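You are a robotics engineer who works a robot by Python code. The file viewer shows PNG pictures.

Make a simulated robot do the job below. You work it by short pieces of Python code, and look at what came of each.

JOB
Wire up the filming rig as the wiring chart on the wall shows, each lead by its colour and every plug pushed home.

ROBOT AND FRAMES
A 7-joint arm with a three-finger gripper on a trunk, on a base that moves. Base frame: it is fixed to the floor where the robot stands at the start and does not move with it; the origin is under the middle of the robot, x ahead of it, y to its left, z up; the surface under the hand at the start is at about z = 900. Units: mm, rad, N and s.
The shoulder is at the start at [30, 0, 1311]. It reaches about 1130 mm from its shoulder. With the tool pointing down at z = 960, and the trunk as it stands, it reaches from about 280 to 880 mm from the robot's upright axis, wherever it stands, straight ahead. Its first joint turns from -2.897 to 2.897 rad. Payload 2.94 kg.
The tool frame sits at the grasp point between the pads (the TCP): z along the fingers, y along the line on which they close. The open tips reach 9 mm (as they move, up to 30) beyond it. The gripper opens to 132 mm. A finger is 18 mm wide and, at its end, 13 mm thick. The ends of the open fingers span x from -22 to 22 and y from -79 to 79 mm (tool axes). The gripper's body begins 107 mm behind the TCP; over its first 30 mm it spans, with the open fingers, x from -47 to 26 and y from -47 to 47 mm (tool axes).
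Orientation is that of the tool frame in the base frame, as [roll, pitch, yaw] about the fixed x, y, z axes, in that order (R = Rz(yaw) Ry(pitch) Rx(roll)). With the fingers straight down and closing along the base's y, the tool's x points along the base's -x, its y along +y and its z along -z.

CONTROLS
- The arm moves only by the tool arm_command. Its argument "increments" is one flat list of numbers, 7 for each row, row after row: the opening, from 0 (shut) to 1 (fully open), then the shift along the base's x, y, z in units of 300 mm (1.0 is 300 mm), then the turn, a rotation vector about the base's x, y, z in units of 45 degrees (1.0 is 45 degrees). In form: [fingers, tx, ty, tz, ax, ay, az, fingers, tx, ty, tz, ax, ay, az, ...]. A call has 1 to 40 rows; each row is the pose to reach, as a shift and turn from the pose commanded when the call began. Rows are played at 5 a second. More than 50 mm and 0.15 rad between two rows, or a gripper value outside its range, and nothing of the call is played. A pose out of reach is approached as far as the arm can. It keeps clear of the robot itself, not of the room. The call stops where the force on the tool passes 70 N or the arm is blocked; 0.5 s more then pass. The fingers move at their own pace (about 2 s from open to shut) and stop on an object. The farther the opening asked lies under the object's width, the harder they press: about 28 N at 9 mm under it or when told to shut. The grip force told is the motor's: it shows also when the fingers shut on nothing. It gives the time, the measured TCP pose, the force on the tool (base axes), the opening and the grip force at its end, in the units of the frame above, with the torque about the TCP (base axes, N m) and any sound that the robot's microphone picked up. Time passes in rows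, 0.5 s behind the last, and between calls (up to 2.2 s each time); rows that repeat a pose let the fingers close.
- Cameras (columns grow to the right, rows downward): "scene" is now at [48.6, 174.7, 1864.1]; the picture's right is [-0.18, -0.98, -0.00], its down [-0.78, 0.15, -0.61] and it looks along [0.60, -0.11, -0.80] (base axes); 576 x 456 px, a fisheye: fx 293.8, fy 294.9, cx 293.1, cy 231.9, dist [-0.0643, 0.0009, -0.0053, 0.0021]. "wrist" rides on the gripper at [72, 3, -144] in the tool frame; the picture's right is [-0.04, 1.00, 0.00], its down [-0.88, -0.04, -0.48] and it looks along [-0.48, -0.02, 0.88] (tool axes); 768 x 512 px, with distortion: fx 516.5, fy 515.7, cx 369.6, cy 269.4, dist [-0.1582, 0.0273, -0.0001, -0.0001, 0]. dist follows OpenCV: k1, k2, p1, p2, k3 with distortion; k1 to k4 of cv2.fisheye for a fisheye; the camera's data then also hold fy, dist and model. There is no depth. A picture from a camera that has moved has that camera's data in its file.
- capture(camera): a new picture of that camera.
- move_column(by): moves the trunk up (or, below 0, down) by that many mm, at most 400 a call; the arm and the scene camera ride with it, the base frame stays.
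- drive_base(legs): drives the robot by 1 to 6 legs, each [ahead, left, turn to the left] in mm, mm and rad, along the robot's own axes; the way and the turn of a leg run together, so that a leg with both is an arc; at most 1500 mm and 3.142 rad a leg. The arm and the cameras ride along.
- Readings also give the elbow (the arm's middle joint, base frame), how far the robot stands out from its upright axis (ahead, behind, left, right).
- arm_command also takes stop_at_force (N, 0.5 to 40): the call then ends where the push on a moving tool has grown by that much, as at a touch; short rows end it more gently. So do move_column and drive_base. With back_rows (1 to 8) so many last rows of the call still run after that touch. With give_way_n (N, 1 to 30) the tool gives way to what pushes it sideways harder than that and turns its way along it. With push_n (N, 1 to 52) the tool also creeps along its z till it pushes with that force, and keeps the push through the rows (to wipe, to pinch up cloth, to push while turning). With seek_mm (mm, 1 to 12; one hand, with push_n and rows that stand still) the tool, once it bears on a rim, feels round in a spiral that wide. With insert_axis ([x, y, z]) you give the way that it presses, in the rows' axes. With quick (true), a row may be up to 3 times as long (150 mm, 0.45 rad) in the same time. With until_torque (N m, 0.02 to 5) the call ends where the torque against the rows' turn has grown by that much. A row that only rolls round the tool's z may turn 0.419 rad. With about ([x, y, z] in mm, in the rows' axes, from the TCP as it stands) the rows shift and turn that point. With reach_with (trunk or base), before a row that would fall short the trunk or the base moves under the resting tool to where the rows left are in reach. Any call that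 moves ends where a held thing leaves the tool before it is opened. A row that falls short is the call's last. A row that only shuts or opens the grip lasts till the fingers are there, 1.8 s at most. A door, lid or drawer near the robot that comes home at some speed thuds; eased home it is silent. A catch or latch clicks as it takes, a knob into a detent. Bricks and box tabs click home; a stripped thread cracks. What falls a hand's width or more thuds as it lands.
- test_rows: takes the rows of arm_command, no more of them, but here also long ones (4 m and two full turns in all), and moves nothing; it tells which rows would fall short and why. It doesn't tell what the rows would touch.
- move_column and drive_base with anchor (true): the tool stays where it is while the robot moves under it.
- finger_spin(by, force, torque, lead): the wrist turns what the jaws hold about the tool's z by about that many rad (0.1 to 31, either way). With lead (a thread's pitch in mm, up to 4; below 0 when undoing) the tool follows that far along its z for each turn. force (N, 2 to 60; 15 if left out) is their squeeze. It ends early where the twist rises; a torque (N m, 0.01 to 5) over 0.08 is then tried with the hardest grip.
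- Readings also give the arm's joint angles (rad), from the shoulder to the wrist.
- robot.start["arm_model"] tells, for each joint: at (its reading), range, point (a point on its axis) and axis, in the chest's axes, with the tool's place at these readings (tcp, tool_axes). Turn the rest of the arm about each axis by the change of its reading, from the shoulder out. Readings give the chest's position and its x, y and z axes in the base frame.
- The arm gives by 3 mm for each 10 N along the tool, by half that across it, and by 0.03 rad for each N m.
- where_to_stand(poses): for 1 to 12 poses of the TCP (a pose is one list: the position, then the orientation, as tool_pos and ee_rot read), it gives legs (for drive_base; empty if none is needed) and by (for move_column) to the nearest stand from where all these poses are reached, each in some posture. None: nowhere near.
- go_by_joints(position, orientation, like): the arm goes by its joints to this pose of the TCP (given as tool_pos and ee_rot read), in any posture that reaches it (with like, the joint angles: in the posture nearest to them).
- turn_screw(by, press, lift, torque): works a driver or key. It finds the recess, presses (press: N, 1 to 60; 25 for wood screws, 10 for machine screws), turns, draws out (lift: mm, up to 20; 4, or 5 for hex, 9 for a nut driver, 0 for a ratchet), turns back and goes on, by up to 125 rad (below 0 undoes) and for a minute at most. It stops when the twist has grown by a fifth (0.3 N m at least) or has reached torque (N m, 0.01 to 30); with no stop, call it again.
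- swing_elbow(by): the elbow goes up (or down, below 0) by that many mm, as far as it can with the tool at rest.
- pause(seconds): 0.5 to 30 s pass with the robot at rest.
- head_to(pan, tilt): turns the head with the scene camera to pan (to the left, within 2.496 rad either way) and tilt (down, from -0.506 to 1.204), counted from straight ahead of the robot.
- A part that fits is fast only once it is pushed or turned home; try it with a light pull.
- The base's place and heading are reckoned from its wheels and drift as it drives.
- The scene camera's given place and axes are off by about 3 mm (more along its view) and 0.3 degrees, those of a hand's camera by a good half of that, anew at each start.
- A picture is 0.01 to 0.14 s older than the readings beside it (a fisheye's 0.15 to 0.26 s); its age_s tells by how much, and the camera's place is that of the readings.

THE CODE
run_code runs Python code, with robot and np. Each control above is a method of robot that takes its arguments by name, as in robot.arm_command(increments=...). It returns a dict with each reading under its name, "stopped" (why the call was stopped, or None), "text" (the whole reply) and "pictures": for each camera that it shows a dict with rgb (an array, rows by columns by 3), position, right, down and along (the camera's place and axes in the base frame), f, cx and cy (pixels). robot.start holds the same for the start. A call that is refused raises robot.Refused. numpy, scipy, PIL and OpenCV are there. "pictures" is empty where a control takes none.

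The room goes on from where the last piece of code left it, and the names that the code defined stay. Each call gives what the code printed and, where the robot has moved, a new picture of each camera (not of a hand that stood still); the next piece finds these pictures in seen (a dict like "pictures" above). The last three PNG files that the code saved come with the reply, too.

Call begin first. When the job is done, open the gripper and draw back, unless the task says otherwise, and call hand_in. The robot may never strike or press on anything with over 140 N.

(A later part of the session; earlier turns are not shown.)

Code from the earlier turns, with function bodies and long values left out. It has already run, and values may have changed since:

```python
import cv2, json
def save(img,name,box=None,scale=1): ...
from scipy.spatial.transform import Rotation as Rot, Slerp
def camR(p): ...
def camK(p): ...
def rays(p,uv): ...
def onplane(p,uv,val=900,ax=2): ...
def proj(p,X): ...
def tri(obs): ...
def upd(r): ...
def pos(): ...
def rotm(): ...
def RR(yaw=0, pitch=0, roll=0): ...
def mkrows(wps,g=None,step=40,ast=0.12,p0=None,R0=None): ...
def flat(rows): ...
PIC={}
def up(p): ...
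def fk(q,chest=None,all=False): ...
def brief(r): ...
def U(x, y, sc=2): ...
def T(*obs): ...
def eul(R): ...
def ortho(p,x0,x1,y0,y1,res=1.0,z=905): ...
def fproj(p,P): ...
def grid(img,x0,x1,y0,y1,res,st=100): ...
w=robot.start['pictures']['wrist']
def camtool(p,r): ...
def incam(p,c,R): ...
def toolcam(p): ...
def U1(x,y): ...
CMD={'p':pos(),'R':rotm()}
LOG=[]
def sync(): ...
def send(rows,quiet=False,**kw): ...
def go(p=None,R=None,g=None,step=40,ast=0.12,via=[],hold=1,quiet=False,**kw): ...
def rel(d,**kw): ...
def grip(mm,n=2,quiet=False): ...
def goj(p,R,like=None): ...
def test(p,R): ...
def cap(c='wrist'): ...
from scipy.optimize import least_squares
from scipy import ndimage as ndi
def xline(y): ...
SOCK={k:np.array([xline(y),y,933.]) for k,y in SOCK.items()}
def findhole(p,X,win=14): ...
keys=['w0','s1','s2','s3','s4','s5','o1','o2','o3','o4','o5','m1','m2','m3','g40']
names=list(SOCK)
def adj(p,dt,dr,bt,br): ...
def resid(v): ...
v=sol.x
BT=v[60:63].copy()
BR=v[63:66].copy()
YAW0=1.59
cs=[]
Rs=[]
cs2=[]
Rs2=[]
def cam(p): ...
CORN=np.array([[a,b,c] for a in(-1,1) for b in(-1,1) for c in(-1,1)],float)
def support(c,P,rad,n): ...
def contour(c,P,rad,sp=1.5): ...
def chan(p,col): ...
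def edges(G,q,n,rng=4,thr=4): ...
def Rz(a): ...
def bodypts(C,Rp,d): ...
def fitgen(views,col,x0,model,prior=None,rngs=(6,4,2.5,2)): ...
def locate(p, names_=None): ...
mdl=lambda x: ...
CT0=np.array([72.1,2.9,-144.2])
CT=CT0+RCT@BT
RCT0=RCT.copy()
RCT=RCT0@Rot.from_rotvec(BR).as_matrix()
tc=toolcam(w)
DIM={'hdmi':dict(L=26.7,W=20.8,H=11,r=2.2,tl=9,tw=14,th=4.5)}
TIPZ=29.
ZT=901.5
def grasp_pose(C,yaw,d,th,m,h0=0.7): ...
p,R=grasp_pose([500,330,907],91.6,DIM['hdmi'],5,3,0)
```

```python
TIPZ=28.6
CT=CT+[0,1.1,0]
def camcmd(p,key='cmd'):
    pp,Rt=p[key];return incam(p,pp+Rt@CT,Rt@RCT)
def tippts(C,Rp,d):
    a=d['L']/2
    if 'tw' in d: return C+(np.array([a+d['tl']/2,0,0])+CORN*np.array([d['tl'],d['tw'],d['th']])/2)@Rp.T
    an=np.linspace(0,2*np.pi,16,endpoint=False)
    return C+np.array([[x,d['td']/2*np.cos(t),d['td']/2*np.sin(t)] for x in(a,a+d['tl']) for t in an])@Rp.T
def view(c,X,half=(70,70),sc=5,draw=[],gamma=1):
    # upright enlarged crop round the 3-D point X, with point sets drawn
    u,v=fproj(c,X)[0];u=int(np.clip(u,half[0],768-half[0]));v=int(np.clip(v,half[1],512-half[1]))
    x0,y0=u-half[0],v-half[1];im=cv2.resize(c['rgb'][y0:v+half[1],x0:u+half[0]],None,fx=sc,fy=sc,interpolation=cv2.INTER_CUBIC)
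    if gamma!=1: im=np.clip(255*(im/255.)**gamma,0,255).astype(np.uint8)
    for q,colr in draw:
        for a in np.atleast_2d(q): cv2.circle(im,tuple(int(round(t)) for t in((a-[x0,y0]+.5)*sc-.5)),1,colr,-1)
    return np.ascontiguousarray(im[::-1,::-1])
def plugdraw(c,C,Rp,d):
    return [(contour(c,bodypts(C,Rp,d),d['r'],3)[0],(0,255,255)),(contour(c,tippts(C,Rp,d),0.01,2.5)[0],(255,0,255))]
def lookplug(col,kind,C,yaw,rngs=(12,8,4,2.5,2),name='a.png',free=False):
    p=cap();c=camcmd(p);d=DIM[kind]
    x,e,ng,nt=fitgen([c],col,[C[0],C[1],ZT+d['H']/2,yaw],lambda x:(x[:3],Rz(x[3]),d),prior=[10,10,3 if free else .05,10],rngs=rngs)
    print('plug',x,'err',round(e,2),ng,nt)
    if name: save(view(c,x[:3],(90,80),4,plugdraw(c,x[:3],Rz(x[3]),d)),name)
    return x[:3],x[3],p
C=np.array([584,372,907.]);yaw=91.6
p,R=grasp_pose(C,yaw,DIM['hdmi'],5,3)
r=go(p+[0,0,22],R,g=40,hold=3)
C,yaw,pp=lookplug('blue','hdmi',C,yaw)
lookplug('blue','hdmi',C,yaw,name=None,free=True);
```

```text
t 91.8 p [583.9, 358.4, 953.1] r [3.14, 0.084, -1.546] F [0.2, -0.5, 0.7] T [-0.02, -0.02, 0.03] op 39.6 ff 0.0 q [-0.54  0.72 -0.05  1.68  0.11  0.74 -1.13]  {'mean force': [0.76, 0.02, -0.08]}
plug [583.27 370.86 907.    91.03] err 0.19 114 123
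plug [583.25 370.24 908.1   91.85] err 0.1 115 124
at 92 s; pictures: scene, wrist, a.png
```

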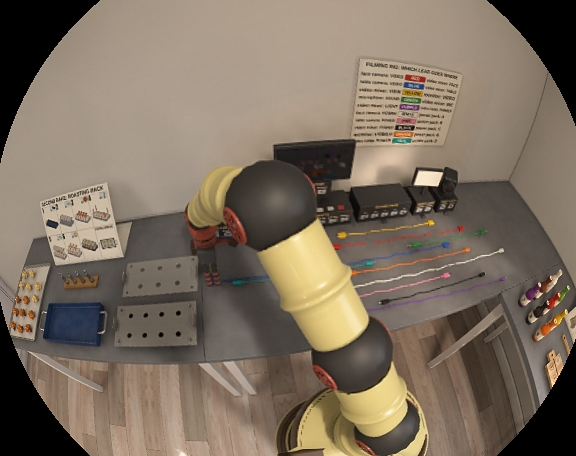

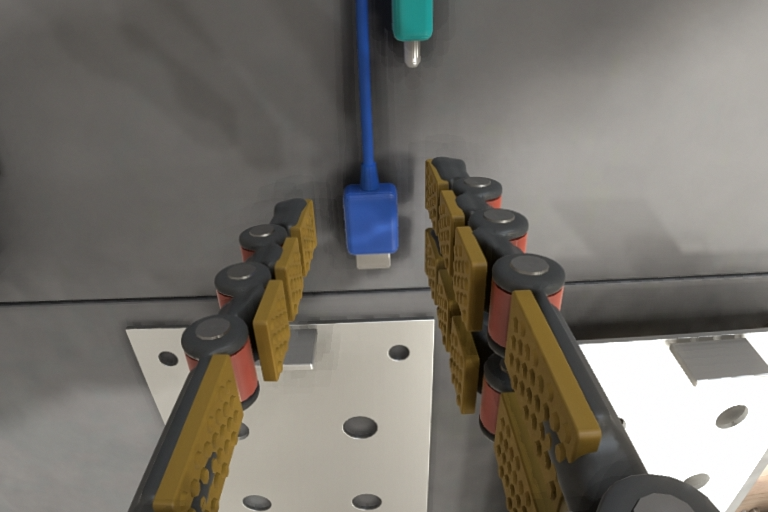

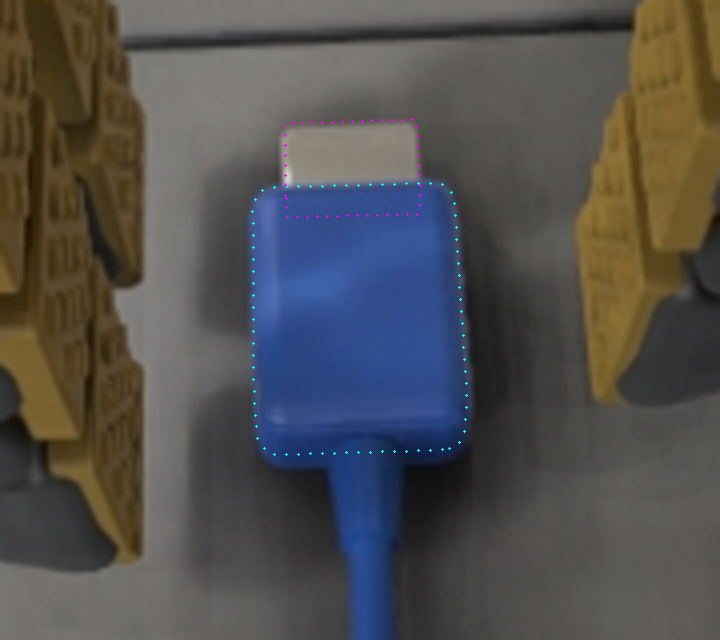

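```python
def chan(p,col):
    I=p['rgb'].astype(np.float32);g=I.mean(2)
    if col=='white': return g
    if col=='black': return -np.log(g+8)*100
    d={'red':(1,-.5,-.5),'yellow':(.6,.4,-1),'green':(-.6,1,-.4),'blue':(-.7,-.3,1),'teal':(-1,.55,.45),'orange':(1,0,-1),'pink':(1,-1,0),'purple':(.3,-1,.7)}[col]
    return 100*(I@np.array(d,np.float32))/(I.max(2)+15)
for col,c0,ks in (('red',[671,-68,907],['p1','p2','s3']),('yellow',[720,-104,907],['p1','p2','p3','s3'])):
    vs=[locate(PIC[k]) for k in ks]
    print(col,fitgen(vs,col,c0+[91.6,28,21,11,2.2],mdl,rngs=(6,4,2.5,2)))
vs=[camcmd(pp)]+[locate(PIC[k]) for k in('o1',)]
x,*e=fitgen(vs,'blue',[583.3,370.5,907,91.6,28,21,11,2.2],mdl,prior=[5,5,1,5,3,3,.3,1]);print(x,e)
save(view(vs[0],x[:3],(90,80),4,plugdraw(vs[0],x[:3],Rz(x[3]),dict(DIM['hdmi'],**mdl(x)[2]))),'a.png')
```

```text
red (array([670.84, -68.2 , 906.73,  91.02,  29.03,  22.11,  12.58,   3.63]), np.float64(0.1858270507009223), 296, 368)
yellow (array([ 719.7 , -104.75,  906.76,   92.57,   28.23,   21.66,   11.76,    2.58]), np.float64(0.4924320529692352), 268, 469)
[583.14 369.79 905.75  92.13  29.23  21.28  14.94   3.49] [np.float64(0.20614221858562587), 167, 226]
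at 92 s; pictures: a.png
```

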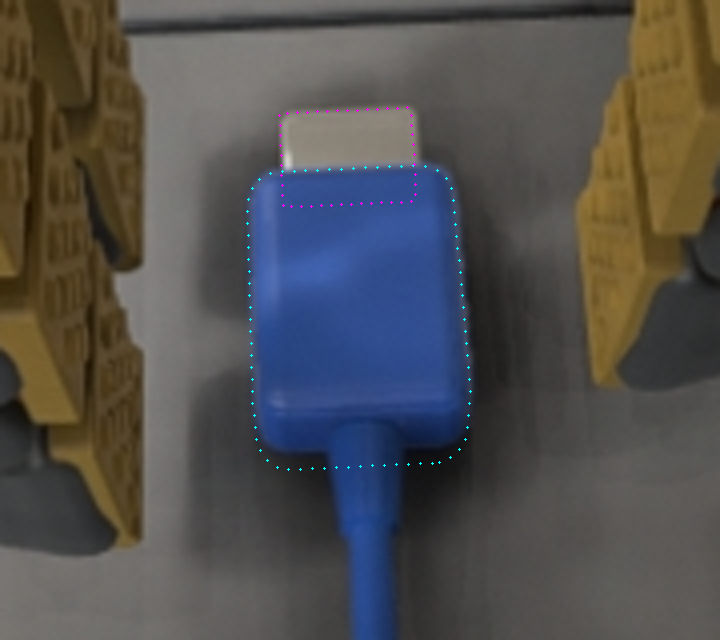

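```python
def chan(p,col):
    I=p['rgb'].astype(np.float32);g=I.mean(2)
    if col=='white': return g
    if col=='black': return -np.log(g+8)*100
    d={'red':(1,-.5,-.5),'yellow':(.6,.4,-1),'green':(-.6,1,-.4),'blue':(-.7,-.3,1),'teal':(-1,.55,.45),'orange':(1,0,-1),'pink':(1,-1,0),'purple':(.3,-1,.7)}[col]
    return 250*(I@np.array(d,np.float32))/(I.max(2)+120)
DIM={'hdmi':dict(L=27.3,W=21,H=11,r=2.3,tl=9,tw=14,th=4.5)}
C,yaw,pp=lookplug('blue','hdmi',C,yaw,name=None)
p,R=grasp_pose(C,yaw,DIM['hdmi'],5,3.5,0.8)
r=go(p+[0,0,10],R,g=32);r=go(p,R,step=4,hold=3)
pa=cap()
r=grip(0,3)
pb=cap()
r=rel([0,0,25],step=8,hold=3)
pc=cap()
H={'C':R.T@(C-p),'R':R.T@Rz(yaw),'d':DIM['hdmi'],'col':'blue'}
print(H['C'])
def handview(p,sc=4,half=(60,80),H_=None):
    h=H if H_ is None else H_;c=toolcam(p);return view(c,h['C']+h['R'][:,0]*5,half,sc,plugdraw(c,h['C'],h['R'],h['d']))
save(np.concatenate([handview(q) for q in(pa,pb,pc)],1),'a.png')
```

```text
plug [583.18 370.57 907.    91.65] err 0.21 109 133
t 92.6 p [584.6, 356.5, 941.8] r [3.14, 0.088, -1.545] F [0.1, -0.2, 0.2] T [-0.01, 0.02, 0.0] op 31.6 ff 0.1 q [-0.54  0.73 -0.04  1.69  0.12  0.72 -1.15]  
t 93.9 p [583.5, 356.5, 931.8] r [3.14, 0.088, -1.545] F [-1.2, -0.3, 0.6] T [-0.02, 0.0, 0.02] op 31.6 ff 0.2 q [-0.54  0.74 -0.03  1.68  0.12  0.7  -1.15]  {'mean force': [-0.15, 0.17, 0.12]}
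t 95.3 p [583.5, 356.7, 931.8] r [3.14, 0.088, -1.545] F [0.1, -0.3, -0.3] T [-0.03, 0.0, -0.02] op 20.6 ff 27.9 q [-0.54  0.74 -0.03  1.68  0.12  0.71 -1.15]  {'mean force': [-0.09, -0.08, -0.17]}
t 97.0 p [583.6, 358.6, 957.0] r [3.14, 0.088, -1.545] F [0.0, 0.0, -1.0] T [-0.02, 0.01, -0.03] op 20.6 ff 28.0 q [-0.54  0.71 -0.04  1.68  0.12  0.75 -1.14]  {'mean force': [-0.17, -0.31, -0.29]}
[-11.96  -0.    26.85]
at 97 s; pictures: scene, wrist, a.png
```

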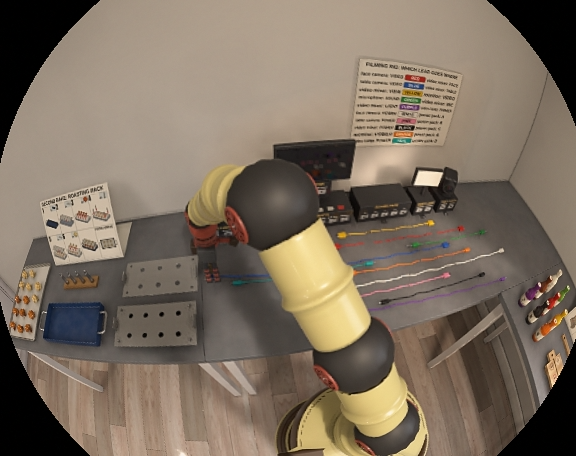

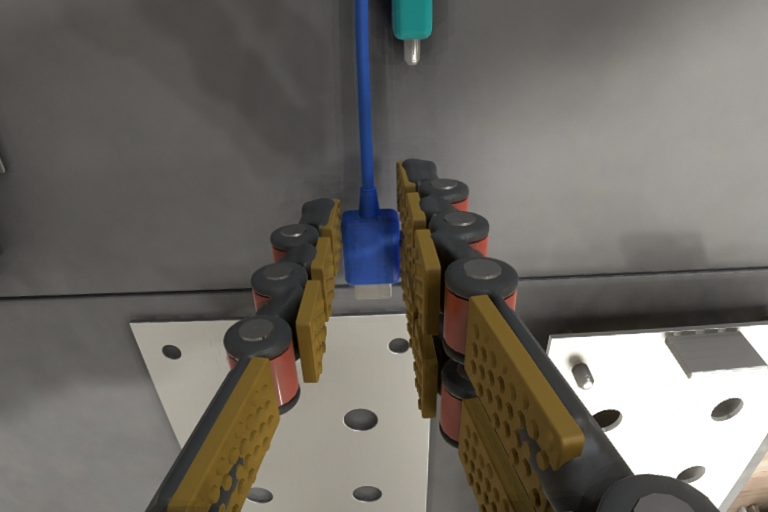

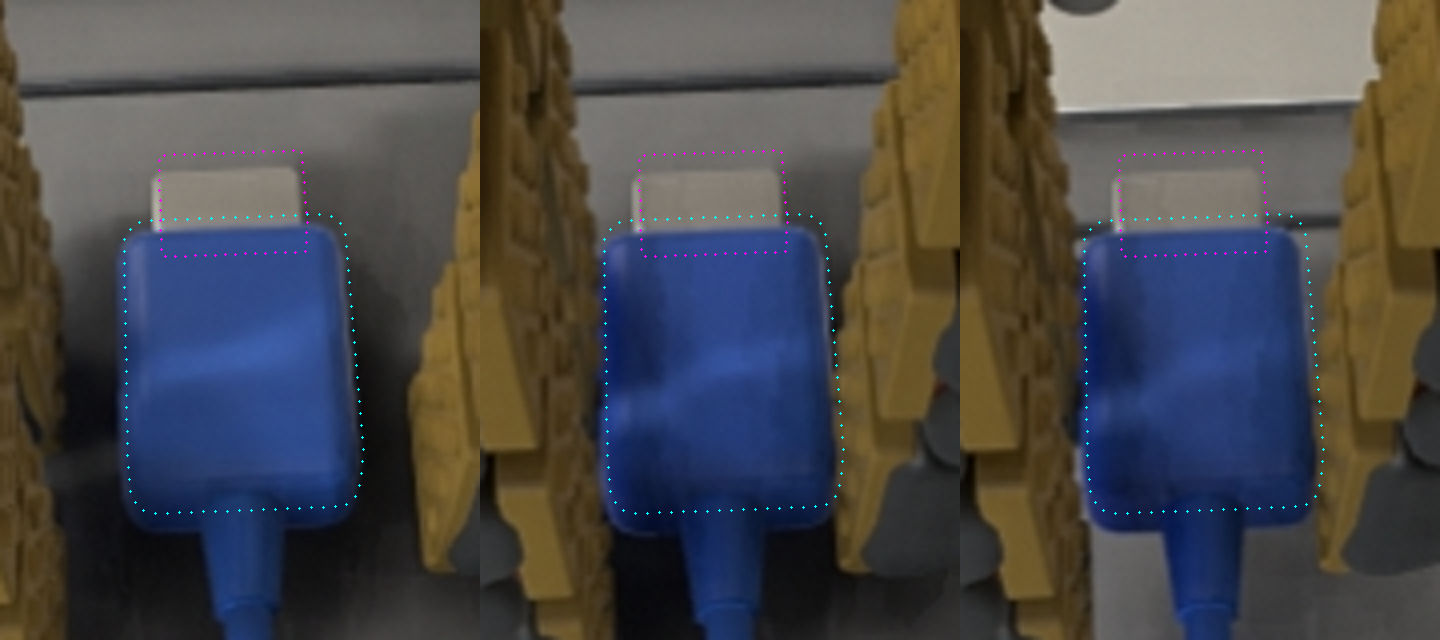

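```python
def fithand(p,prior=(3,2,.05,3,.01),rngs=(6,4,2.5,2)):
    C0=H['C'].copy();R0=H['R'].copy()
    m=lambda x:(C0+R0@x[:3],R0@Rot.from_euler('zy',x[3:5],degrees=True).as_matrix(),H['d'])
    x,e,ng,nt=fitgen([toolcam(p)],H['col'],np.zeros(5),m,prior=prior,rngs=rngs)
    print('hand fit',x,round(e,2),ng,nt);return m(x)[:2]
fithand(pc,prior=(3,2,3,3,.01))
H['C'],H['R']=fithand(pc)
def tip_tool(): return H['C']+H['R'][:,0]*(H['d']['L']/2+H['d']['tl'])
NS=Rz(YAW0)
def sock_pose(n,dist,dy=0,dz=0):
    R=NS@H['R'].T
    return SOCK[n]+NS@np.array([-dist,dy,dz])-R@tip_tool(),R
p,R=sock_pose('TABLE',20);print(p,eul(R))
r=go([690,120,1000],RR(10,5),via=[([600,340,1000],RR(85,5)),([660,260,1000],RR(45,5))],step=25,ast=0.1)
r=go(p,R,via=[(p+[-10,0,30],R)],step=20,hold=3)
pd=cap()
c=camcmd(pd);print(findhole(c,SOCK['TABLE']),fproj(c,SOCK['TABLE']))
save(handview(pd,5,(100,100)),'a.png')
```

```text
hand fit [-1.31  0.69 -0.23  0.09 -0.  ] 0.26 105 150
hand fit [-1.46  0.7  -0.01  0.11 -0.  ] 0.26 104 150
[715.06   9.87 958.52] [3.1415926535897927, 0.08725853291643437, -3.115692228720811]
t 101.1 p [690.2, 119.9, 998.7] r [-3.14, 0.086, -2.969] F [0.2, 0.1, -0.3] T [0.03, 0.03, 0.0] op 20.6 ff 28.4 q [-0.18  0.65 -0.02  1.65  0.    0.78  0.  ]  
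t 103.5 p [714.5, 10.7, 959.0] r [-3.137, 0.082, -3.113] F [-1.2, -0.7, 0.0] T [0.03, -0.04, 0.01] op 20.6 ff 28.3 q [-0.02  0.71  0.01  1.6  -0.    0.74 -0.01]  {'mean force': [0.21, 0.03, -0.31]}
None [[375.52 335.26]]
at 103 s; pictures: scene, wrist, a.png
```

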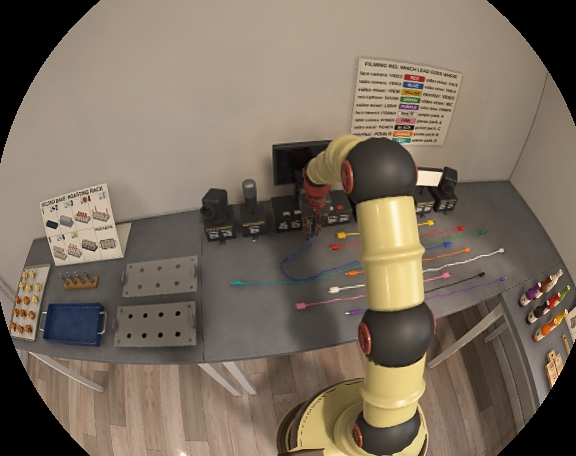

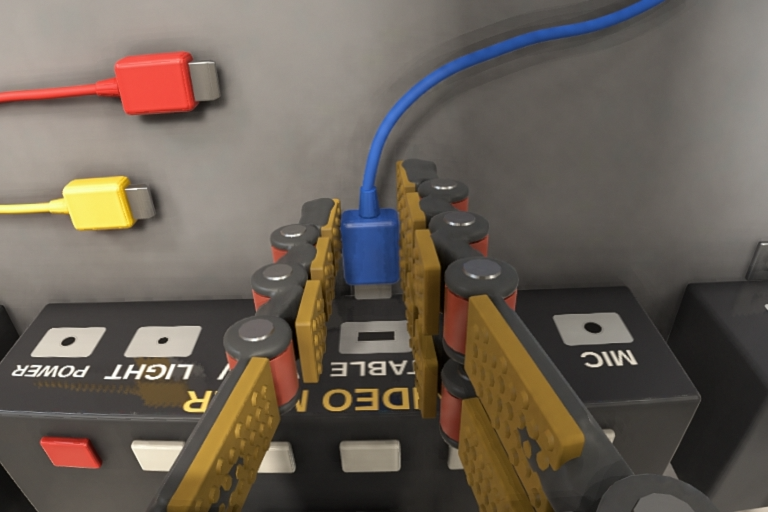

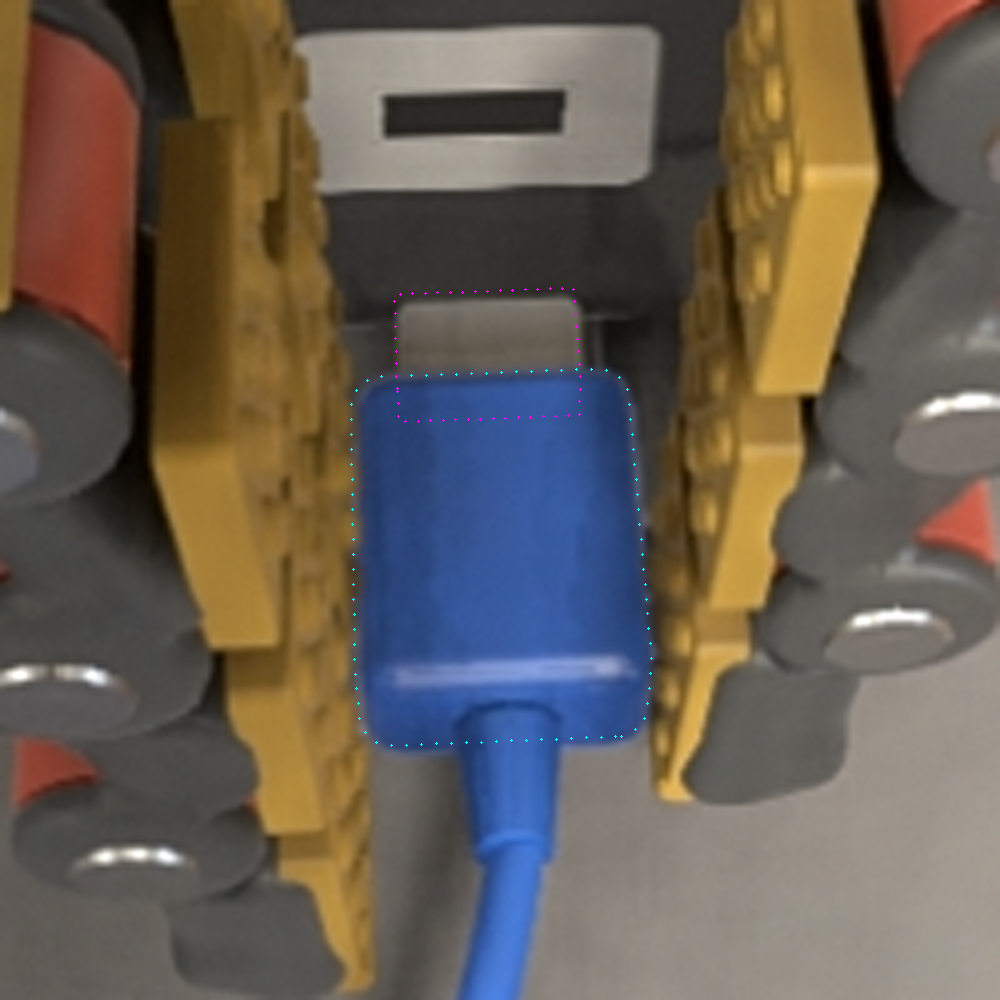

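```python
Dv=v[66:].reshape(-1,6)
BA={k:adj(PIC[k],Dv[i,:3],Dv[i,3:],BT,BR) for i,k in enumerate(keys)}
RES=0.25
def facepatch(c,X,hw,hh,G=None,res=RES):
    a=np.arange(-hw,hw+1e-6,res);b=np.arange(-hh,hh+1e-6,res)
    B,A=np.meshgrid(b,a,indexing='ij');P=X+(-A[...,None])*NS[:,1]+(-B[...,None])*np.array([0,0,1.])
    uv=fproj(c,P.reshape(-1,3)).reshape(len(b),len(a),2).astype(np.float32)
    if uv.min()<1 or uv[...,0].max()>766 or uv[...,1].max()>510: return None
    return cv2.remap(c['rgb'] if G is None else G,uv[...,0],uv[...,1],cv2.INTER_CUBIC)
SRC={'FC_V':'s5','FC_P':'s5','SOUND':'s4','MIC':'s4','FACE':'s3','TABLE':'s3','VIEW':'s3','LIGHT':'s3','MX_P':'m2','A':'s2','B':'s2','C':'s2','D':'s2','E':'s2','DIM':'s1','L_P':'s1','TC_V':'s1','TC_P':'o5','MON_V':'s3','MON_P':'s3'}
BA['p1']=locate(PIC['p1']);SRC['MX_P']='p1'
ims=[]
for n in names:
    im=facepatch(BA[SRC[n]],SOCK[n]+[0,0,12],26,30,res=0.25)
    ims.append(im if im is not None else np.zeros((241,209,3),np.uint8))
save(np.concatenate([np.concatenate(ims[i:i+7]+[ims[0]*0]*(7-len(ims[i:i+7])),1) for i in(0,7,14)],0),'a.png')
```

```text
at 103 s; pictures: a.png
```

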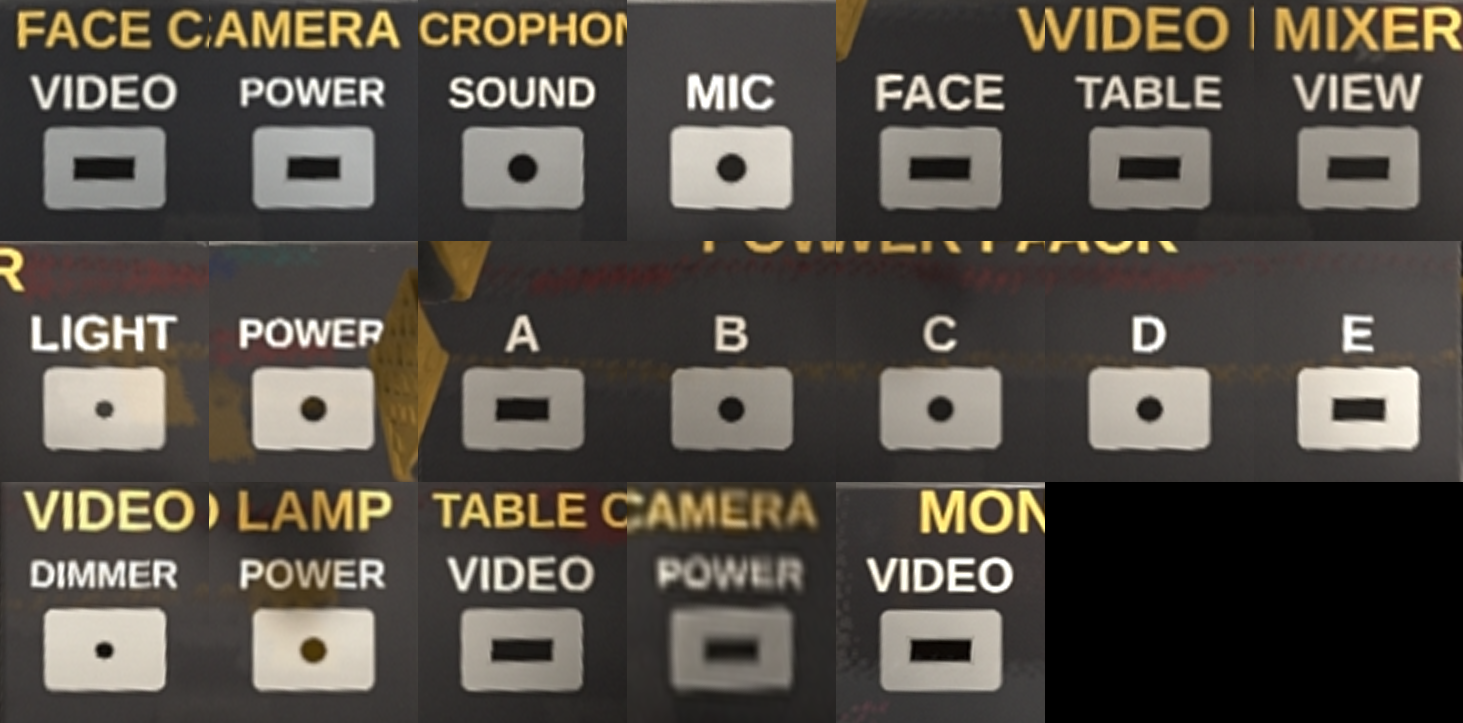

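```python
def gray(c): return cv2.cvtColor(c['rgb'],cv2.COLOR_RGB2GRAY).astype(np.float32)
LM=[]
FLAT={'FC_V','FC_P','FACE','TABLE','VIEW','A','E','TC_V','TC_P','MON_V'}
def buildLM():
    LM.clear()
    for n in names:
        c=BA[SRC[n]];G=gray(c)
        L=[('hole',0,0,9.5 if n in FLAT else 5.5,4.5),('cl',15,10,4,3.5),('cr',-15,10,4,3.5),('lab',0,18.5,6.5,6)]
        if len(n)>1: L+=[('lab',12,18.5,6.5,6),('lab',-12,18.5,6.5,6)]
        if len(n)>1: L+=[('tit',y,34.5,7,6) for y in(-14,0,14)]
        elif n in'BCD': L+=[('tit',y,45,7,6) for y in(-14,0,14)]
        for k,y,z,hw,hh in L:
            if n=='MX_P' and y<0 and k!='cr': continue
            X=SOCK[n]+NS[:,1]*y+[0,0,z];t=facepatch(c,X,hw,hh,G)
            if t is None or t.std()<22: continue
            LM.append((n,k,X,hw,hh,t))
buildLM();print(len(LM))
def match(c,G,srch,thr):
    out=[]
    for n,k,X,hw,hh,t in LM:
        if np.linalg.norm(X-c['position'])>420: continue
        im=facepatch(c,X,hw+srch,hh+srch,G)
        if im is None: continue
        r=cv2.matchTemplate(cv2.GaussianBlur(im,(0,0),1),cv2.GaussianBlur(t,(0,0),1.5),cv2.TM_CCOEFF_NORMED);_,mx,_,(j,i)=cv2.minMaxLoc(r)
        if mx<thr or i in(0,r.shape[0]-1) or j in(0,r.shape[1]-1): continue
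        di=.5*(r[i-1,j]-r[i+1,j])/(r[i-1,j]-2*r[i,j]+r[i+1,j]);dj=.5*(r[i,j-1]-r[i,j+1])/(r[i,j-1]-2*r[i,j]+r[i,j+1])
        a=(j+dj)*RES-srch;b=(i+di)*RES-srch
        out.append((n,k,X,fproj(c,X-a*NS[:,1]-[0,0,b])[0],mx))
    return out
Z3=np.zeros(3)
def loc(c0,srch=5,sp=1.5,sr=0.003,thr=0.88,verbose=True):
    G=gray(c0);c=c0;x=np.zeros(6)
    for s_ in(srch,1.5):
        M=match(c,G,s_,thr)
        if not M: print('no landmarks');return c0,[]
        Xs=np.array([m[2] for m in M]);uv=np.array([m[3] for m in M])
        f=lambda x:np.r_[((fproj(adj(c0,x[:3],x[3:],Z3,Z3),Xs)-uv)/0.25).ravel(),x[:3]/sp,x[3:]/sr]
        if s_==srch: x=least_squares(f,x,x_scale=[1]*3+[.003]*3,loss='soft_l1').x
        x=least_squares(f,x,x_scale=[1]*3+[.003]*3,loss='cauchy',f_scale=2).x;c=adj(c0,x[:3],x[3:],Z3,Z3)
    e=np.linalg.norm(fproj(c,Xs)-uv,axis=1)
    if verbose: print('loc n',len(M),'good',int((e<0.8).sum()),'med %.2f'%np.median(e),'dx',x[:3],'dr',x[3:]*1000,sorted(set(m[0] for m in M)))
    return c,M
def toolfrom(c):
    Rt=camR(c)@RCT.T;return np.array(c['position'])-Rt@CT,Rt
def measure(n,p=None,name=None,srch=5,half=(70,70),sc=5):
    p=cap() if p is None else p
    c,M=loc(camcmd(p),srch);pt,Rt=toolfrom(c)
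    e=NS.T@(pt+Rt@tip_tool()-SOCK[n]);ang=np.degrees(Rot.from_matrix(NS.T@Rt@H['R']).as_rotvec())
    print('tip rel',n,e,'ang',ang)
    if name:
        dr=plugdraw(c,pt+Rt@H['C'],Rt@H['R'],H['d'])+[(fproj(c,SOCK[n]),(255,0,0))]
        save(view(c,SOCK[n]+NS[:,0]*(e[0]/2-8),half,sc,dr),name)
    return e,ang,c,p
e,ang,c,_=measure('TABLE',pd)
r=rel(NS@np.array([-4-e[0],-e[1],-e[2]]),step=5,hold=3)
e,ang,c,p=measure('TABLE',name='a.png',sc=7)
```

```text
147
loc n 23 good 23 med 0.15 dx [-0.24 -0.04  0.01] dr [-3.3   0.11  3.56] ['LIGHT', 'MIC', 'MX_P', 'TABLE']
tip rel TABLE [-20.26  -0.14  -0.  ] ang [-0.19  0.01  0.2 ]
t 104.9 p [730.9, 10.6, 958.8] r [-3.137, 0.084, -3.113] F [0.3, 0.5, -0.6] T [0.03, 0.0, 0.01] op 20.6 ff 27.9 q [-0.02  0.74  0.    1.54 -0.    0.76 -0.01]  {'mean force': [0.21, 0.18, 0.03]}
loc n 24 good 24 med 0.17 dx [-0.19 -0.37 -0.87] dr [-2.97 -0.49  3.43] ['FACE', 'LIGHT', 'MIC', 'MX_P', 'TABLE', 'VIEW']
tip rel TABLE [-3.86 -0.29 -0.81] ang [-0.17 -0.02  0.2 ]
at 105 s; pictures: scene, wrist, a.png
```

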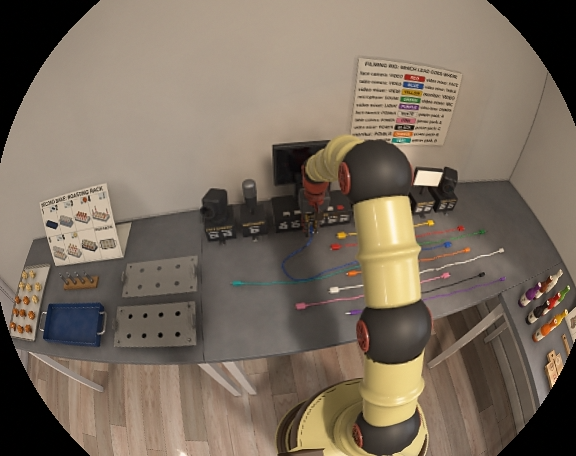

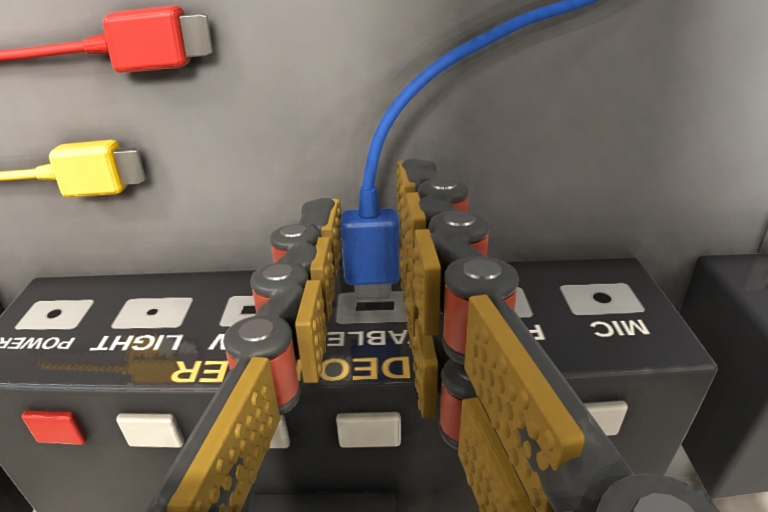

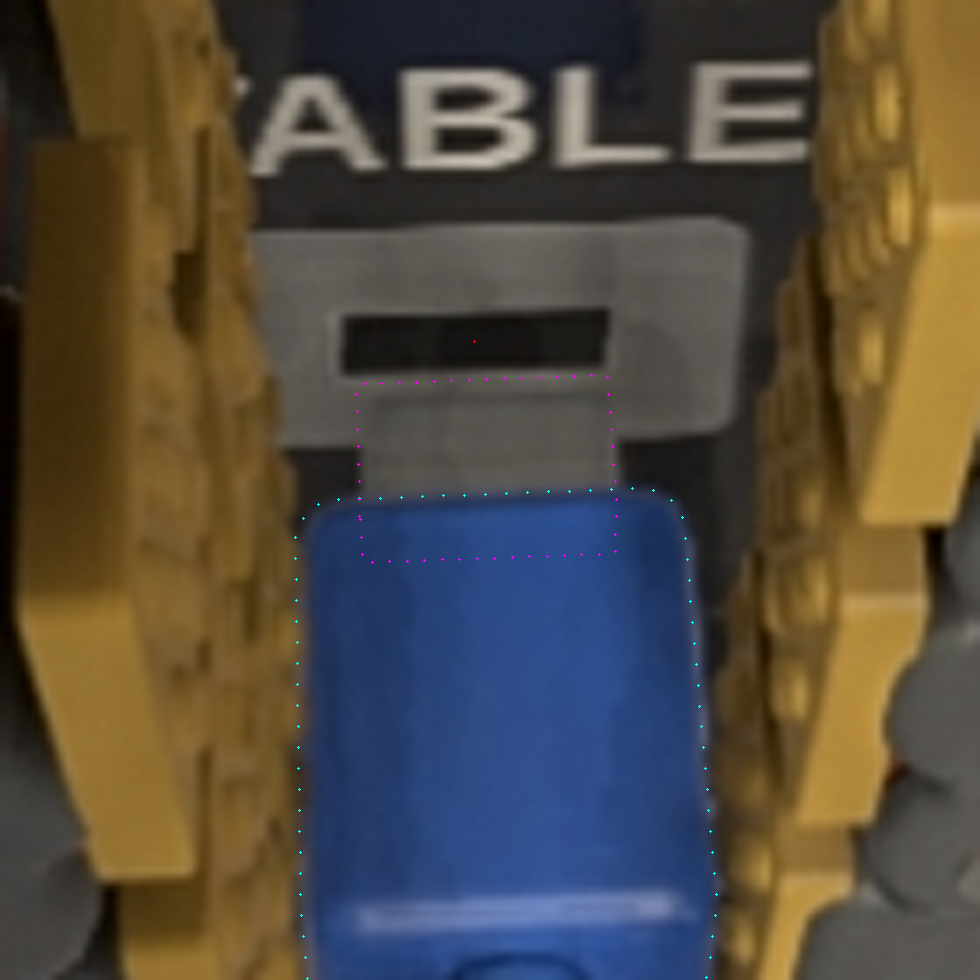

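```python
def stepin(d,hold=3):
    r=rel(NS@np.array(d,float),step=3,hold=hold,quiet=True)
    ex={k:v for k,v in r.items() if 'sound' in k.lower() or 'hear' in k.lower()}
    F=np.array(r.get('mean force',r['wrist_force']))
    print('  d',np.array(d,float),'F',F,'T',r['ft_torque'],'op',r['opening'],ex if ex else '')
    return F,r
def meas(n,**kw):
    import io,contextlib
    with contextlib.redirect_stdout(io.StringIO()): e,ang,c,p=measure(n,**kw)
    print('   tip',e,'ang',ang,end='');return e,ang,c,p
F,r=stepin([2.3,-e[1],-e[2]])
for i in range(4):
    e,ang,c,p=meas('TABLE',name='a.png',sc=7)
    if F[0]<-3: break
    F,r=stepin([1.2,-e[1]*.7,-e[2]*.7] if e[0]<0 else [1.2,0,0])
e,ang,c,p=meas('TABLE',name='a.png',sc=7)
print(r['text'])
```

```text
d [2.3  0.29 0.81] F [-0.24  0.12  0.02] T [0.0, 0.01, -0.01] op 20.6 
   tip [-1.7  -0.56  0.01] ang [-0.17  0.01  0.19]  d [ 1.2  0.4 -0. ] F [-0.09  0.18 -0.34] T [0.03, 0.03, -0.02] op 20.6 
   tip [-0.51  0.35  0.14] ang [-0.18  0.02  0.19]  d [ 1.2  -0.25 -0.1 ] F [-0.15  0.04 -1.15] T [0.03, 0.08, -0.01] op 20.6 
   tip [ 0.51  0.37 -0.29] ang [-0.17  0.04  0.21]  d [1.2 0.  0. ] F [-1.02  0.45 -3.  ] T [0.0, 0.16, 0.07] op 20.6 
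   tip [ 1.49 -0.34 -0.29] ang [-0.14  0.15  0.27]  d [1.2 0.  0. ] F [-2.85  0.47 -3.3 ] T [0.05, 0.22, 0.01] op 20.6 
   tip [ 1.85 -0.44 -0.27] ang [-0.15  0.21  0.23]clock: 109.8
tool_pos: [737.7, 11.1, 958.1]
ee_rot: [-3.137, 0.078, -3.111]
wrist_force: [-2.2, 1.0, -3.0]
mean force: [-2.85, 0.47, -3.3]
ft_torque: [0.05, 0.22, 0.01]
opening: 20.6
finger_force: 27.8
joint angles: [-0.016, 0.757, -0.002, 1.518, -0.002, 0.785, -0.014]
elbow: [368.1, 4.1, 1467.1]
joints allow a turn about the tool's z of: [2.967, -2.967]
trunk travel left (down, up): [-233.0, 307.0]
robot x, y, heading: [-0.1, 2.1, -0.006]
stands out: [776.0, 270.0, 275.0, 270.0]
chest position: [7.5, 0.7, 1168.2]
chest axes: [[1.0, 0.0, -0.0062], [0.0, 1.0, -0.0011], [0.0062, 0.0011, 1.0]]
head pan, tilt: [-0.152, 0.852]
at 110 s; pictures: scene, wrist, a.png
```

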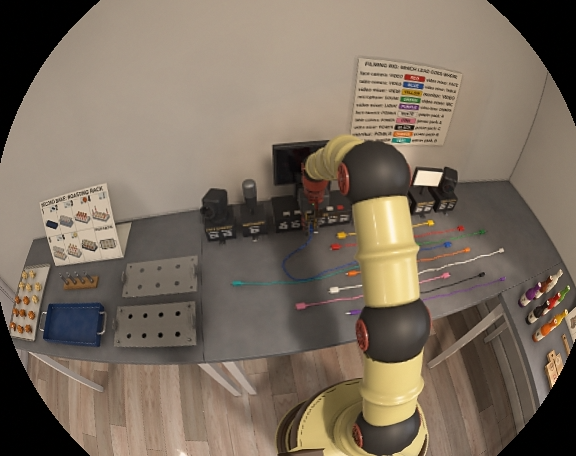

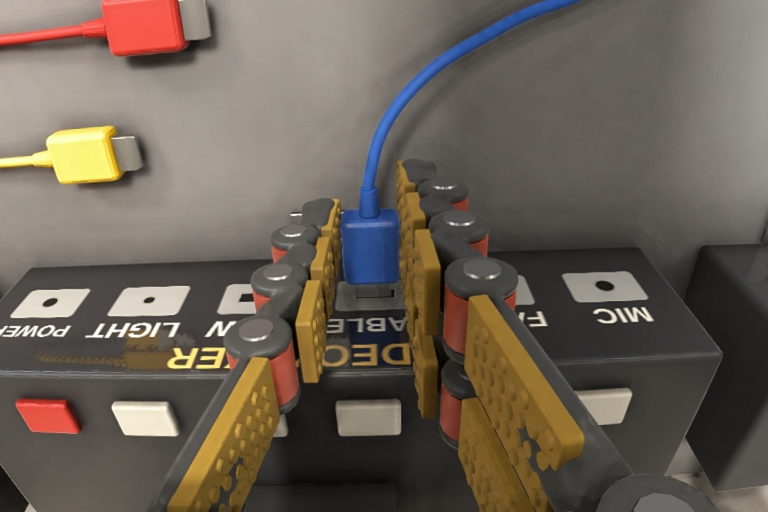

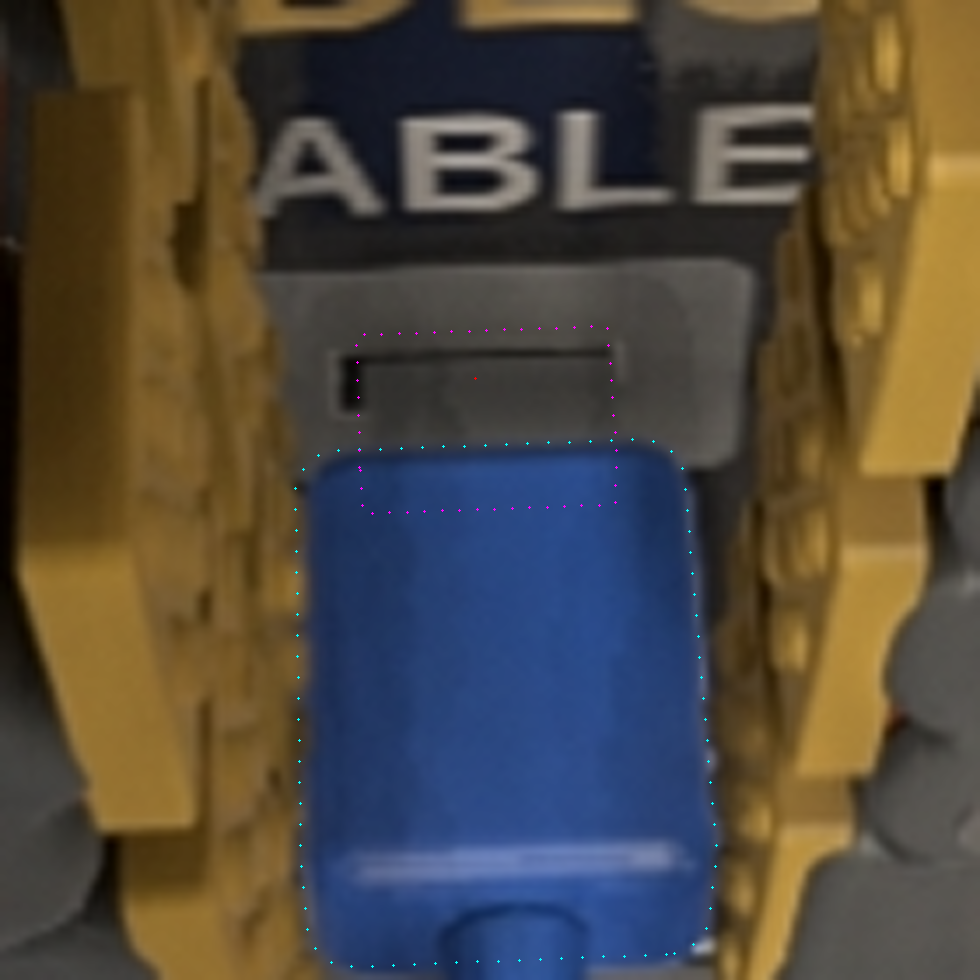

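```python
for i in range(10):
    F,r=stepin([1.2,np.clip(F[1]/6.7*.7,-.5,.5),np.clip(F[2]/3.3*.7,-.8,.8)])
    e,ang,c,p=meas('TABLE',name='a.png',sc=7)
    if F[0]<-16: break
print(r['text'])
```

```text
d [ 1.2   0.05 -0.7 ] F [-4.32  0.96 -1.75] T [0.0, 0.2, 0.07] op 20.6 
   tip [ 2.72 -0.27 -0.29] ang [-0.13  0.17  0.26]  d [ 1.2   0.1  -0.37] F [-5.96  1.03 -0.56] T [0.01, 0.18, 0.02] op 20.6 
   tip [ 3.82  0.15 -0.33] ang [-0.17  0.22  0.24]  d [ 1.2   0.11 -0.12] F [-7.04  1.35 -0.54] T [0.02, 0.2, 0.04] op 20.6 
   tip [ 4.15  0.16 -0.32] ang [-0.13  0.29  0.26]  d [ 1.2   0.14 -0.11] F [-8.4   1.26  1.07] T [0.02, 0.18, 0.06] op 20.6 
   tip [ 4.45  0.15 -0.37] ang [-0.13  0.28  0.28]  d [1.2  0.13 0.23] F [-10.7    1.74   2.27] T [0.06, 0.22, 0.05] op 20.6 
   tip [ 5.2   0.15 -0.37] ang [-0.11  0.32  0.28]  d [1.2  0.18 0.48] F [-8.34  0.21 -0.03] T [-0.01, 0.2, 0.01] op 20.6 {'heard': 'snap'}
   tip [ 8.24  0.2  -0.36] ang [-0.16  0.26  0.2 ]  d [ 1.2   0.02 -0.01] F [-8.94  1.01  0.15] T [0.04, 0.24, 0.01] op 20.6 
   tip [ 8.29  0.2  -0.4 ] ang [-0.14  0.36  0.24]  d [1.2  0.11 0.03] F [-9.69  0.02  0.25] T [0.0, 0.27, 0.01] op 20.6 
   tip [ 9.51  0.23 -0.39] ang [-0.19  0.35  0.2 ]  d [1.2  0.   0.05] F [-14.13   0.16   1.2 ] T [-0.01, 0.27, 0.03] op 20.6 
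   tip [ 9.63  0.22 -0.53] ang [-0.21  0.72  0.21]  d [1.2  0.02 0.25] F [-14.99  -0.56   1.79] T [0.03, 0.28, 0.08] op 20.6 
   tip [15.36  1.44  0.44] ang [-0.  0.  0.]clock: 118.8
tool_pos: [745.6, 11.4, 958.7]
ee_rot: [-3.138, 0.067, -3.111]
wrist_force: [-14.8, -0.9, 2.9]
mean force: [-14.99, -0.56, 1.79]
ft_torque: [0.03, 0.28, 0.08]
opening: 20.6
finger_force: 28.2
joint angles: [-0.016, 0.791, -0.01, 1.471, -0.003, 0.819, -0.012]
elbow: [374.1, 4.9, 1461.1]
joints allow a turn about the tool's z of: [2.967, -2.967]
trunk travel left (down, up): [-233.0, 307.0]
robot x, y, heading: [-0.1, 2.1, -0.006]
stands out: [784.0, 270.0, 275.0, 270.0]
chest position: [3.2, 0.9, 1169.1]
chest axes: [[1.0, 0.0, -0.0035], [0.0, 1.0, -0.0009], [0.0035, 0.0009, 1.0]]
head pan, tilt: [-0.152, 0.852]
at 119 s; pictures: scene, wrist, a.png
```

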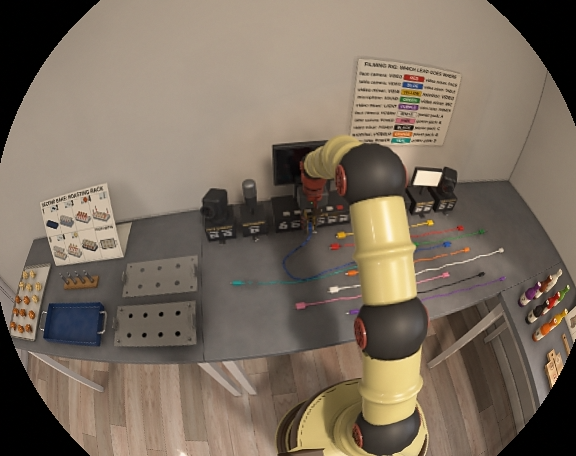

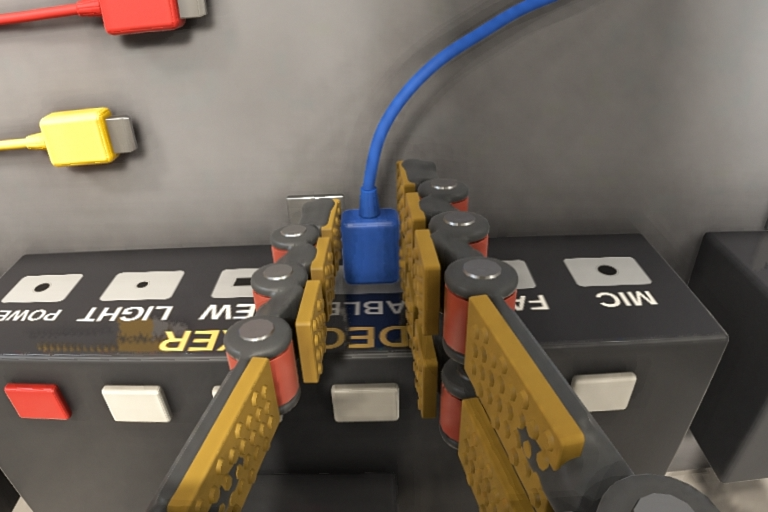

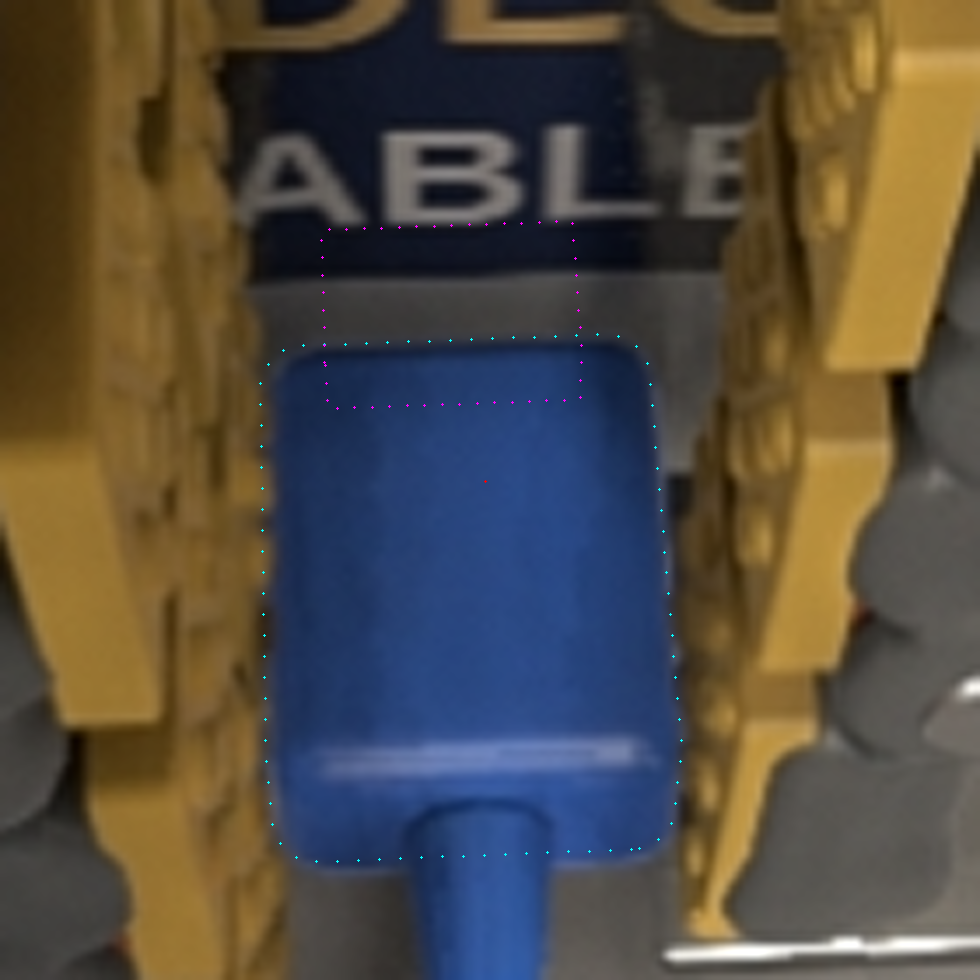

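```python
def measure(n,p=None,name=None,srch=5,half=(70,70),sc=5):
    p=cap() if p is None else p
    c,M=loc(cam(p) if OFF is None else shifted(cam(p)),srch);pt,Rt=toolfrom(c)
    e=NS.T@(pt+Rt@tip_tool()-SOCK[n]);ang=np.degrees(Rot.from_matrix(NS.T@Rt@H['R']).as_rotvec())
    if len(M)<3: e=e*np.nan
    print('tip rel',n,e,'ang',ang)
    if name:
        dr=plugdraw(c,pt+Rt@H['C'],Rt@H['R'],H['d'])+[(fproj(c,SOCK[n]),(255,0,0))]
        save(view(c,SOCK[n]+NS[:,0]*(np.nan_to_num(e[0])/2-8),half,sc,dr),name)
    return e,ang,c,p
OFF=None
e,ang,c,p=meas('TABLE')
for i in range(5):
    F,r=stepin([-1.5,0,0]);e,ang,c,p=meas('TABLE')
    if F[0]>-2.5:break
r=grip(30,3);p1=cap()
r=rel([-6,0,45],step=15,hold=2)
r=go(CMD['p']+[-10,0,0],None,g=60,hold=2)
p2=cap();c2,M=loc(cam(p2))
def seated(c,n,d,gap=0): return SOCK[n]-NS[:,0]*(d['L']/2+gap)
d=DIM['hdmi']
x,*e_=fitgen([c2],'blue',[0.],lambda x:(seated(c2,'TABLE',d,x[0]),NS,d),rngs=(5,3,2));print('gap',x,e_)
save(view(c2,SOCK['TABLE'],(90,80),6,plugdraw(c2,seated(c2,'TABLE',d),NS,d)[:1]),'a.png')
```

```text
tip [ 9.44  0.24 -0.53] ang [-0.18  1.04  0.29]  d [-1.5  0.   0. ] F [-13.53  -0.84   1.19] T [-0.01, 0.23, 0.04] op 20.6 
   tip [ 9.45  0.24 -0.52] ang [-0.19  0.94  0.28]  d [-1.5  0.   0. ] F [-8.81 -0.94  0.41] T [-0.06, 0.17, 0.0] op 20.6 
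   tip [ 9.47  0.25 -0.46] ang [-0.22  0.64  0.24]  d [-1.5  0.   0. ] F [-5.26 -1.37 -0.89] T [-0.03, 0.15, -0.01] op 20.6 
   tip [ 9.49  0.25 -0.42] ang [-0.25  0.44  0.19]  d [-1.5  0.   0. ] F [-1.29 -0.4  -1.54] T [-0.02, 0.1, 0.03] op 20.6 
   tip [ 9.48  0.25 -0.42] ang [-0.22  0.25  0.23]t 123.8 p [745.2, 11.6, 958.5] r [3.14, 0.09, -3.112] F [-0.9, 0.3, 0.8] T [0.04, 0.0, 0.0] op 30.2 ff 0.0 q [-0.01  0.77 -0.    1.5   0.    0.78 -0.02]  {'mean force': [-0.68, -0.13, -0.83]}
t 125.2 p [739.4, 11.6, 1004.4] r [3.14, 0.09, -3.112] F [1.0, 0.1, 0.0] T [-0.01, -0.01, 0.03] op 30.2 ff 0.1 q [-0.01  0.7  -0.02  1.52  0.    0.84 -0.02]  {'mean force': [0.05, 0.0, 0.08]}
t 126.1 p [728.6, 12.7, 1004.0] r [3.142, 0.088, -3.111] F [0.1, -0.9, -0.7] T [-0.01, 0.03, -0.03] op 60.3 ff 1.1 q [-0.02  0.68 -0.01  1.55  0.    0.83 -0.02]  {'mean force': [-0.77, 0.06, 0.02]}
loc n 22 good 22 med 0.09 dx [-0.63 -0.5   0.19] dr [ 1.6  -1.13 -0.57] ['FACE', 'LIGHT', 'MIC', 'MX_P', 'SOUND', 'TABLE', 'VIEW']
gap [0.34] [np.float64(0.3318809838917218), 86, 121]
at 126 s; pictures: scene, wrist, a.png
```

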